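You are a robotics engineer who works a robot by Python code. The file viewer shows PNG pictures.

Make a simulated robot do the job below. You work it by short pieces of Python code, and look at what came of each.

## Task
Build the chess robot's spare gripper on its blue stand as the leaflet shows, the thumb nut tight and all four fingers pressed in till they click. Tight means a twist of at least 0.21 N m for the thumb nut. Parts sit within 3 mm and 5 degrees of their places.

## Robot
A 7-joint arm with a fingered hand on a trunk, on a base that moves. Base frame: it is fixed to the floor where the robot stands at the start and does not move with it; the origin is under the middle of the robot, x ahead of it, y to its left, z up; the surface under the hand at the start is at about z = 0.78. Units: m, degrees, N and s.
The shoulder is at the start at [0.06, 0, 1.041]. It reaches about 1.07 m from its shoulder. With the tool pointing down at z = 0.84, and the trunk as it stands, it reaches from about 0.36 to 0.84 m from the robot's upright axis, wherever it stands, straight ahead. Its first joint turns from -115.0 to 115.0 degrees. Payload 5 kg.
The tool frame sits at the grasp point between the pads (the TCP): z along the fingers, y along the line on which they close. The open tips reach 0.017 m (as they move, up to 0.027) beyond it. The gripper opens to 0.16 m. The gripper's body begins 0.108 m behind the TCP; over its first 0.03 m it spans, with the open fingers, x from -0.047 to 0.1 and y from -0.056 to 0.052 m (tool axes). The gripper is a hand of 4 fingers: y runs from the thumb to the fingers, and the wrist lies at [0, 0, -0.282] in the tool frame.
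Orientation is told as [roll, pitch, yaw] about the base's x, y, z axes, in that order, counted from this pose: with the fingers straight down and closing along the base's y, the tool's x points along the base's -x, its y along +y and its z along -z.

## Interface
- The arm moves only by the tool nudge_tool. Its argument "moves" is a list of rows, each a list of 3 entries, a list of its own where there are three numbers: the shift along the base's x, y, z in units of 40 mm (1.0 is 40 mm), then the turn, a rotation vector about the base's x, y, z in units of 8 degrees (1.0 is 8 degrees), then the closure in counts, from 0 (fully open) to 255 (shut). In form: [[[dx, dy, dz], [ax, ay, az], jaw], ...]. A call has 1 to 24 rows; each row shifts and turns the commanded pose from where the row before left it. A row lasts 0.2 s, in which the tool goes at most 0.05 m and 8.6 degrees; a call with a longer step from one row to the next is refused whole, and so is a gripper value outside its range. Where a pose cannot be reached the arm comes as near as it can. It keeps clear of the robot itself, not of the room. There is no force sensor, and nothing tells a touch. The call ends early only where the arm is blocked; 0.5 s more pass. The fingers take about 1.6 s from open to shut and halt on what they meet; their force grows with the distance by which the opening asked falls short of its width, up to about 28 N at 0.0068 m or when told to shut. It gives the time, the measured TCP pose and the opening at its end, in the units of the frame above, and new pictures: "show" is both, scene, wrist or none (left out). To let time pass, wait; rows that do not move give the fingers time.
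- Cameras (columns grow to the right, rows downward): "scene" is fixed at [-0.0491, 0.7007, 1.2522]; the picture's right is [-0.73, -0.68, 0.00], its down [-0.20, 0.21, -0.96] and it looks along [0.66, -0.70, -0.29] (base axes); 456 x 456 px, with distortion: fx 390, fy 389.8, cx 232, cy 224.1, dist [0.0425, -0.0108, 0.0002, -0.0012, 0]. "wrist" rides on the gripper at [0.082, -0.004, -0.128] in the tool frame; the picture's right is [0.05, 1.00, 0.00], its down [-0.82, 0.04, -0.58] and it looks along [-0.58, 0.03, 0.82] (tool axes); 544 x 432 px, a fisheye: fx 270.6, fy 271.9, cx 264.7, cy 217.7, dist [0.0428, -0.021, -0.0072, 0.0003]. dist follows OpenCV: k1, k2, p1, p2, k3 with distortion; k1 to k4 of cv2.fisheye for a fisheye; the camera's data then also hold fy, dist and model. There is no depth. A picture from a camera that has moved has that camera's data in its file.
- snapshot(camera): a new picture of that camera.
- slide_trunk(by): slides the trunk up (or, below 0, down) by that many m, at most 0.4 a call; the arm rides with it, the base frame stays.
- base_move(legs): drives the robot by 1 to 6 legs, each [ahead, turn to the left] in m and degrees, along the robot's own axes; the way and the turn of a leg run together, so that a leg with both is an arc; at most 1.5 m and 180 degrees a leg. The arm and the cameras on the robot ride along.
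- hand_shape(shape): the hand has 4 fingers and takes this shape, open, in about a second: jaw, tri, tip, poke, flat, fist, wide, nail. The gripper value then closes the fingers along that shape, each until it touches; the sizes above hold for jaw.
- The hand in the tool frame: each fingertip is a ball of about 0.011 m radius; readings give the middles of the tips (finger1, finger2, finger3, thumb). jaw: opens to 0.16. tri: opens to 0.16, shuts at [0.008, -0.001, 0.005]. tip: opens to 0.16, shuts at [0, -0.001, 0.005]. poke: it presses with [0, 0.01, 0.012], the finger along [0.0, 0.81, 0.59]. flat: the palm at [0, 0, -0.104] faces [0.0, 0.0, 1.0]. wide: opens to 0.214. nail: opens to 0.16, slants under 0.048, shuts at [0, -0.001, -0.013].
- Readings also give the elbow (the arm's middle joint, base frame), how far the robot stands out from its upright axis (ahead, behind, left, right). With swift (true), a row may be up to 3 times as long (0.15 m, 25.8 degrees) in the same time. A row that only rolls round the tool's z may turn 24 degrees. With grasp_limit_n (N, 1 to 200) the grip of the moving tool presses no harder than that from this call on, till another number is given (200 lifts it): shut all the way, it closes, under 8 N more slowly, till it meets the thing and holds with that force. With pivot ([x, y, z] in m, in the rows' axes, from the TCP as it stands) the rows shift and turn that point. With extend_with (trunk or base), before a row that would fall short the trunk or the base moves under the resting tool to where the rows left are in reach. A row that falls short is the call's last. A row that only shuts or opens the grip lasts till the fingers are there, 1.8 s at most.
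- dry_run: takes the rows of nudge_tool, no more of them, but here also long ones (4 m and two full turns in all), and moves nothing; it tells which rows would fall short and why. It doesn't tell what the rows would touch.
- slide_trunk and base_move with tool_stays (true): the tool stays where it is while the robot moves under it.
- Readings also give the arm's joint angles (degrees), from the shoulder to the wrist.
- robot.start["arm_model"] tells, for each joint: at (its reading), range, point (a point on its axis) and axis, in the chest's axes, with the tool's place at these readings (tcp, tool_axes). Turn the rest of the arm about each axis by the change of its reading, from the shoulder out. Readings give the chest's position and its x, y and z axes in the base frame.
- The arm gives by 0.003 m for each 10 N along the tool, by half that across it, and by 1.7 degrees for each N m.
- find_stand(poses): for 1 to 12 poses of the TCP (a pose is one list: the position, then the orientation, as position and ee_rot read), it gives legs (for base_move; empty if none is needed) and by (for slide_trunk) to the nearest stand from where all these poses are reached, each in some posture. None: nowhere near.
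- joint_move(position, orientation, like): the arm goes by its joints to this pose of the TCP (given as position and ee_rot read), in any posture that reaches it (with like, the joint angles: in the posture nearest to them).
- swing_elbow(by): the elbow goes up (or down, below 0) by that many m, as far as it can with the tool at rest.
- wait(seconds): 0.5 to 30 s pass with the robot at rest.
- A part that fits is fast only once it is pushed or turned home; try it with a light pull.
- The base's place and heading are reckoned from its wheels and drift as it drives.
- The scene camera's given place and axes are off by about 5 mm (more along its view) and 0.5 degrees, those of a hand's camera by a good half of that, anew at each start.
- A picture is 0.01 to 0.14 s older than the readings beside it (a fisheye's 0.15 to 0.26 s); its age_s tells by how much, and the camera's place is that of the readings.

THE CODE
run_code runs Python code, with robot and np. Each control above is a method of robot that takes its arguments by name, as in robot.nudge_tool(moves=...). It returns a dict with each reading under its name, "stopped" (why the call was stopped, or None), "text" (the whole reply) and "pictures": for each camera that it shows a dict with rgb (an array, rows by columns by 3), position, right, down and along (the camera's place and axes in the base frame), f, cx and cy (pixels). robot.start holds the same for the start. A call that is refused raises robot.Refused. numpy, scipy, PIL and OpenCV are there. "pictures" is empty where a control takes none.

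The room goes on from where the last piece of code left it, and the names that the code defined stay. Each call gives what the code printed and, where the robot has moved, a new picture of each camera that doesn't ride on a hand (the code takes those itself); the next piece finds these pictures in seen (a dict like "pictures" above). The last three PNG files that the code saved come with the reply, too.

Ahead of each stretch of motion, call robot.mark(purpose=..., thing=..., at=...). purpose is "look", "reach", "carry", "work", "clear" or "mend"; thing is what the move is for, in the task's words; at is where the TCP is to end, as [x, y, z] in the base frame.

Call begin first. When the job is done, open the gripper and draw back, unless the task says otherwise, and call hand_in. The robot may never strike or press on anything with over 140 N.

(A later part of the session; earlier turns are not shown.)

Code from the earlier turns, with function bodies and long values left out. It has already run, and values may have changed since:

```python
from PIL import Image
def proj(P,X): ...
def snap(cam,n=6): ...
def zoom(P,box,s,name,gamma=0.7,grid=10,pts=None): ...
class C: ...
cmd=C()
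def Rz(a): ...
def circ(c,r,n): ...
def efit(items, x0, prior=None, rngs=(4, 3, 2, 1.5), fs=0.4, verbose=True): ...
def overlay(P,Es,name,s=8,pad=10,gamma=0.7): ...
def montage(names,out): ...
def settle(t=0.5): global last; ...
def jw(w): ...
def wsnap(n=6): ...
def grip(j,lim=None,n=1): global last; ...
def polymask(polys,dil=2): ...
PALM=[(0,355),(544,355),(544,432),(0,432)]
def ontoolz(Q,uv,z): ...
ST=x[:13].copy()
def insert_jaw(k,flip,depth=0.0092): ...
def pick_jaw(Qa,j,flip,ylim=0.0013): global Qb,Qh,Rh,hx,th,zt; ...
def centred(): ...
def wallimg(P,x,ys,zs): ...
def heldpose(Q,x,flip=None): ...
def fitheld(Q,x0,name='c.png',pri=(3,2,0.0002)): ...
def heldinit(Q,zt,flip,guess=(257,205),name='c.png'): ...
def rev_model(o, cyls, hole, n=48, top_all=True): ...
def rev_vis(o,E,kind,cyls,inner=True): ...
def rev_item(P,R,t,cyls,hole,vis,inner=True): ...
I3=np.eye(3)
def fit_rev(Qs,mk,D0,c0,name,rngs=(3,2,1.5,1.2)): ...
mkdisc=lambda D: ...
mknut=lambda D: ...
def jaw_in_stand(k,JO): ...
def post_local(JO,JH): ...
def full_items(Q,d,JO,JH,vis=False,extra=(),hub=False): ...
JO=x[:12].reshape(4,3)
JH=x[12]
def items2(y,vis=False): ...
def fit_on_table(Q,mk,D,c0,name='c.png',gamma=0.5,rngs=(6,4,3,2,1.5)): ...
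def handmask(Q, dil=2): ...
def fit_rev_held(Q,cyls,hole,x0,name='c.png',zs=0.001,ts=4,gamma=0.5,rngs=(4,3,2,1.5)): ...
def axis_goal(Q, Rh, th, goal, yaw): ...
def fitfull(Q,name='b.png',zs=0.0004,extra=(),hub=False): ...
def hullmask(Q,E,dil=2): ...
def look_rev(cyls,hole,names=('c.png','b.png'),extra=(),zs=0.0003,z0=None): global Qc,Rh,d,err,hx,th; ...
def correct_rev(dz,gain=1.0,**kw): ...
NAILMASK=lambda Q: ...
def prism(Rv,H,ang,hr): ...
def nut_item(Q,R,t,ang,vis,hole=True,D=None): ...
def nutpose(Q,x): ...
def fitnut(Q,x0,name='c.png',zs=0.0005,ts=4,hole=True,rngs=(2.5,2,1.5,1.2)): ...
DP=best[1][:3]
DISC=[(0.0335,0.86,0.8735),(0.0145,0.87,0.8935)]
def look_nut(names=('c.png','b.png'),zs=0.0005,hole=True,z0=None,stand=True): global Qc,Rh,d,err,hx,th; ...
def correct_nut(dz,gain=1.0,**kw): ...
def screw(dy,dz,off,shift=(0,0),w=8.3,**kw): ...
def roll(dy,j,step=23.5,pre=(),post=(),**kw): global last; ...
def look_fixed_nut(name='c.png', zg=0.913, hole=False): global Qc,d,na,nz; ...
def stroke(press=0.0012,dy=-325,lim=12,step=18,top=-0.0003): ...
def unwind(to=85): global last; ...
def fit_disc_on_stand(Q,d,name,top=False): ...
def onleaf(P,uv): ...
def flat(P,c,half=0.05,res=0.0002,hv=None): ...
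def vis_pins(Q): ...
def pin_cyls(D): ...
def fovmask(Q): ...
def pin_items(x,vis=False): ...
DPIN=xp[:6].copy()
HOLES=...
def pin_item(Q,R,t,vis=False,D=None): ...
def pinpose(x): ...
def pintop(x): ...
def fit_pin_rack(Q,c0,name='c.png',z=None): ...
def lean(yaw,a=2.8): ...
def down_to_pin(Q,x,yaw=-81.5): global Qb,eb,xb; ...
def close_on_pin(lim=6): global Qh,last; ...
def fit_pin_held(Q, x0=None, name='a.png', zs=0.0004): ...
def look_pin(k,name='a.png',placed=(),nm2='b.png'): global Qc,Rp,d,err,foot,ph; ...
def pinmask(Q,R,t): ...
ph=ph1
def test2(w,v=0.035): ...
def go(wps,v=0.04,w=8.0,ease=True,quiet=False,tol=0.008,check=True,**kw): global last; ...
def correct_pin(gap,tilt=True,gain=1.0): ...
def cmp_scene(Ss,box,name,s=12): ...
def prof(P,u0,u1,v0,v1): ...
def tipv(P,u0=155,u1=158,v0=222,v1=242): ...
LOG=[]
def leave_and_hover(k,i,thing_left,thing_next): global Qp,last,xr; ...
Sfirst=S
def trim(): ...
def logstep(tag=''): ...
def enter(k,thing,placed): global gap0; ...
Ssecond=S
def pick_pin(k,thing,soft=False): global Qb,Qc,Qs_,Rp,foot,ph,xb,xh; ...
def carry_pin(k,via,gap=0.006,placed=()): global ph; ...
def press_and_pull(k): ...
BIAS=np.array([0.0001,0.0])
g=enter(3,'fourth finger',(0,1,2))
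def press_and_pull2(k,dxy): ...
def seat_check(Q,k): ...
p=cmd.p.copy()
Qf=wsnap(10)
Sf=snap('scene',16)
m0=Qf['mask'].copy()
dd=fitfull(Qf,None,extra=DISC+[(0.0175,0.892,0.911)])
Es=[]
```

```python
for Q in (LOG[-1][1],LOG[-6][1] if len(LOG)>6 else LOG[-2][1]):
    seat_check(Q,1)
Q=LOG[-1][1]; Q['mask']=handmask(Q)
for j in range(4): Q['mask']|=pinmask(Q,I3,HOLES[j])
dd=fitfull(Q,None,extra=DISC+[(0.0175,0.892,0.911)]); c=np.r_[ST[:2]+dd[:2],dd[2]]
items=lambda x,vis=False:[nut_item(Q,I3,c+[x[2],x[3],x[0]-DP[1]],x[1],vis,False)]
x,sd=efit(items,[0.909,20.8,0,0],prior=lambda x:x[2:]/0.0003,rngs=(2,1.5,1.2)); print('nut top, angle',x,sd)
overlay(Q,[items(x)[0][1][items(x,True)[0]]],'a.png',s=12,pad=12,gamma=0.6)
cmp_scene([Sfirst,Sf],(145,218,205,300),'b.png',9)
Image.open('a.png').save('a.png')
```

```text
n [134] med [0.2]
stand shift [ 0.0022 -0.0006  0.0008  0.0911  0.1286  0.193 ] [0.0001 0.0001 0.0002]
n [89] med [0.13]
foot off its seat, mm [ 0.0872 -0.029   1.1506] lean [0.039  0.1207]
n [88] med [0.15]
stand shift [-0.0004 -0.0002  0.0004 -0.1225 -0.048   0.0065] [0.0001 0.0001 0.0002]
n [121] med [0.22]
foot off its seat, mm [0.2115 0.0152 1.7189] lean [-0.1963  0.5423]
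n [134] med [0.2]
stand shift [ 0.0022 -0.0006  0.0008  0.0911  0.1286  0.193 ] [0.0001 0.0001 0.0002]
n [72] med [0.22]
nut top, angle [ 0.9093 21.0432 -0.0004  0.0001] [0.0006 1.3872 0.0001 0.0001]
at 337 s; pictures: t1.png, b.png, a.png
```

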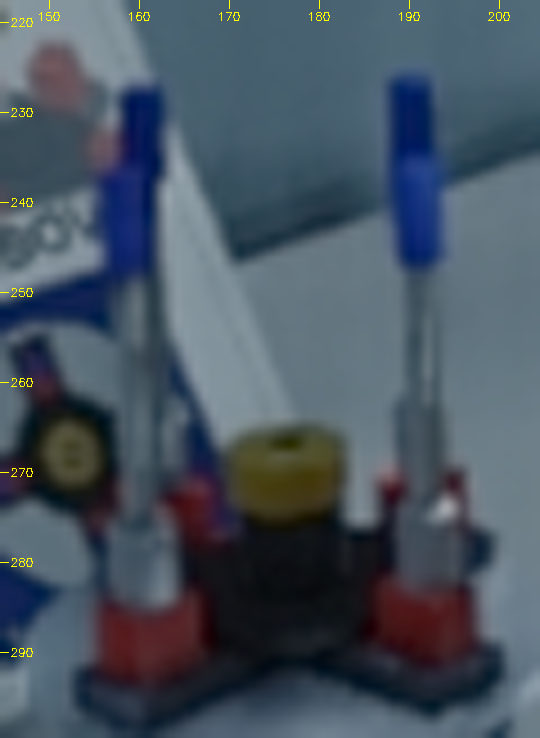

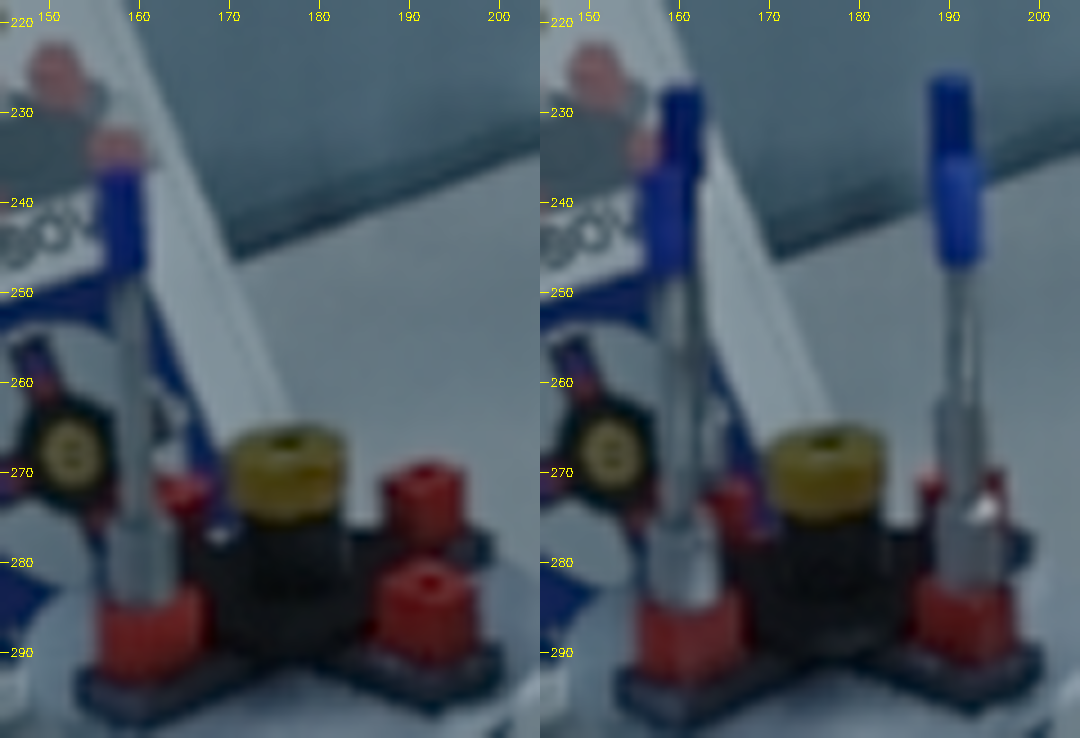

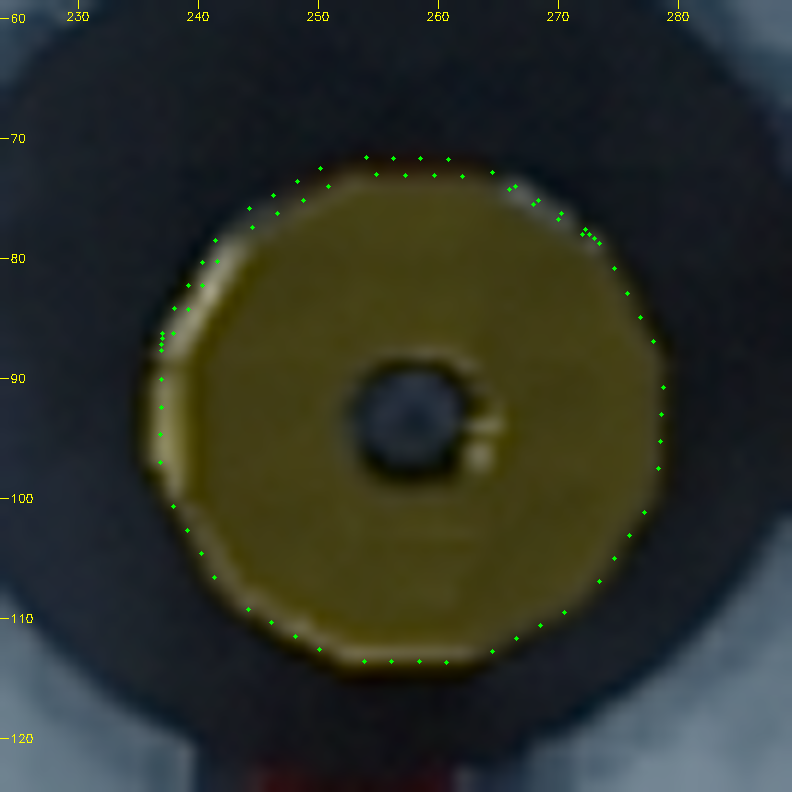

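```python
def blue_edges(P,u,v0,v1):
    b=(P['rgb'][v0:v1,u-1:u+2,2]-P['rgb'][v0:v1,u-1:u+2,0]).mean(1); return np.round(b).astype(int)
U=proj(Sf,HOLES+[0,0,DPIN[5]]); B=proj(Sf,HOLES+[0,0,DPIN[4]]); H=proj(Sf,HOLES); print(U,B,H)
print('k1',blue_edges(Sfirst,158,231,252)); print('k2',blue_edges(Ssecond,191,231,252)); print('k0',blue_edges(Sf,160,222,232)); print('k3',blue_edges(Sf,190,222,232))
pts=np.vstack([proj(Sf,circ(HOLES[k]+[0,0,z],r,16)[:,:3]) for k in range(4) for r,z in ((0.006,DPIN[5]),(0.006,DPIN[4]),(0.0074,0))]+[proj(Sf,circ((*ST[:2],0.909),0.0163,24)[:,:3])])
off=np.array([176.3,267.0])-proj(Sf,[[*ST[:2],0.909]])[0]; print(off)
zoom(Sf,(148,218,204,296),14,'a.png',gamma=0.6,pts=pts+off)
```

```text
[[157.9956 226.9722]
 [155.9546 236.5154]
 [188.8505 235.2885]
 [188.4684 225.9288]] [[158.5546 236.8189]
 [156.5695 247.0632]
 [189.1952 245.7352]
 [188.7938 235.6874]] [[160.4708 271.1965]
 [158.6702 283.8059]
 [190.3707 282.1392]
 [189.9075 269.7684]]
k1 [16  3 -8 -9  2 24 43 51 51 50 50 50 51 50 49 47 43 36 29 26 26]
k2 [32 32 35 41 53 63 67 65 64 64 65 65 65 64 61 53 41 29 23 22 23]
k0 [31 30 30 31 35 40 44 43 42 41]
k3 [36 36 38 45 54 57 51 47 46 45]
[1.7792 0.2347]
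at 337 s; pictures: a.png
```

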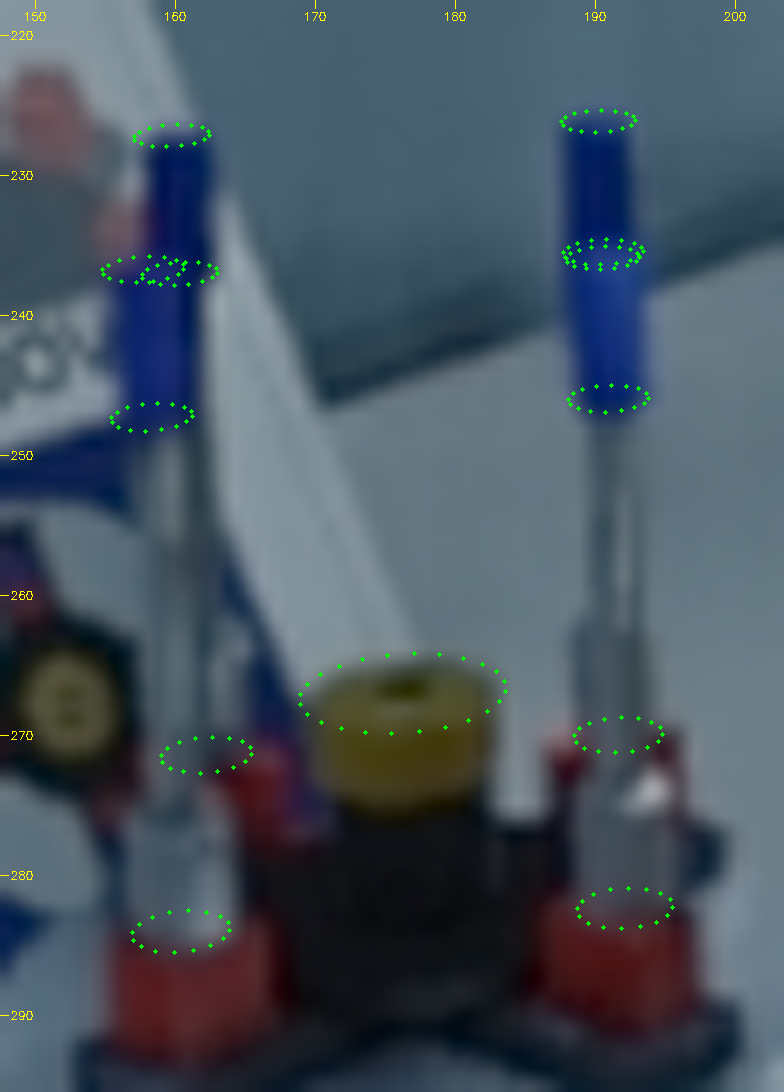

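Request:
hand_in()

```text
Handed in.
```

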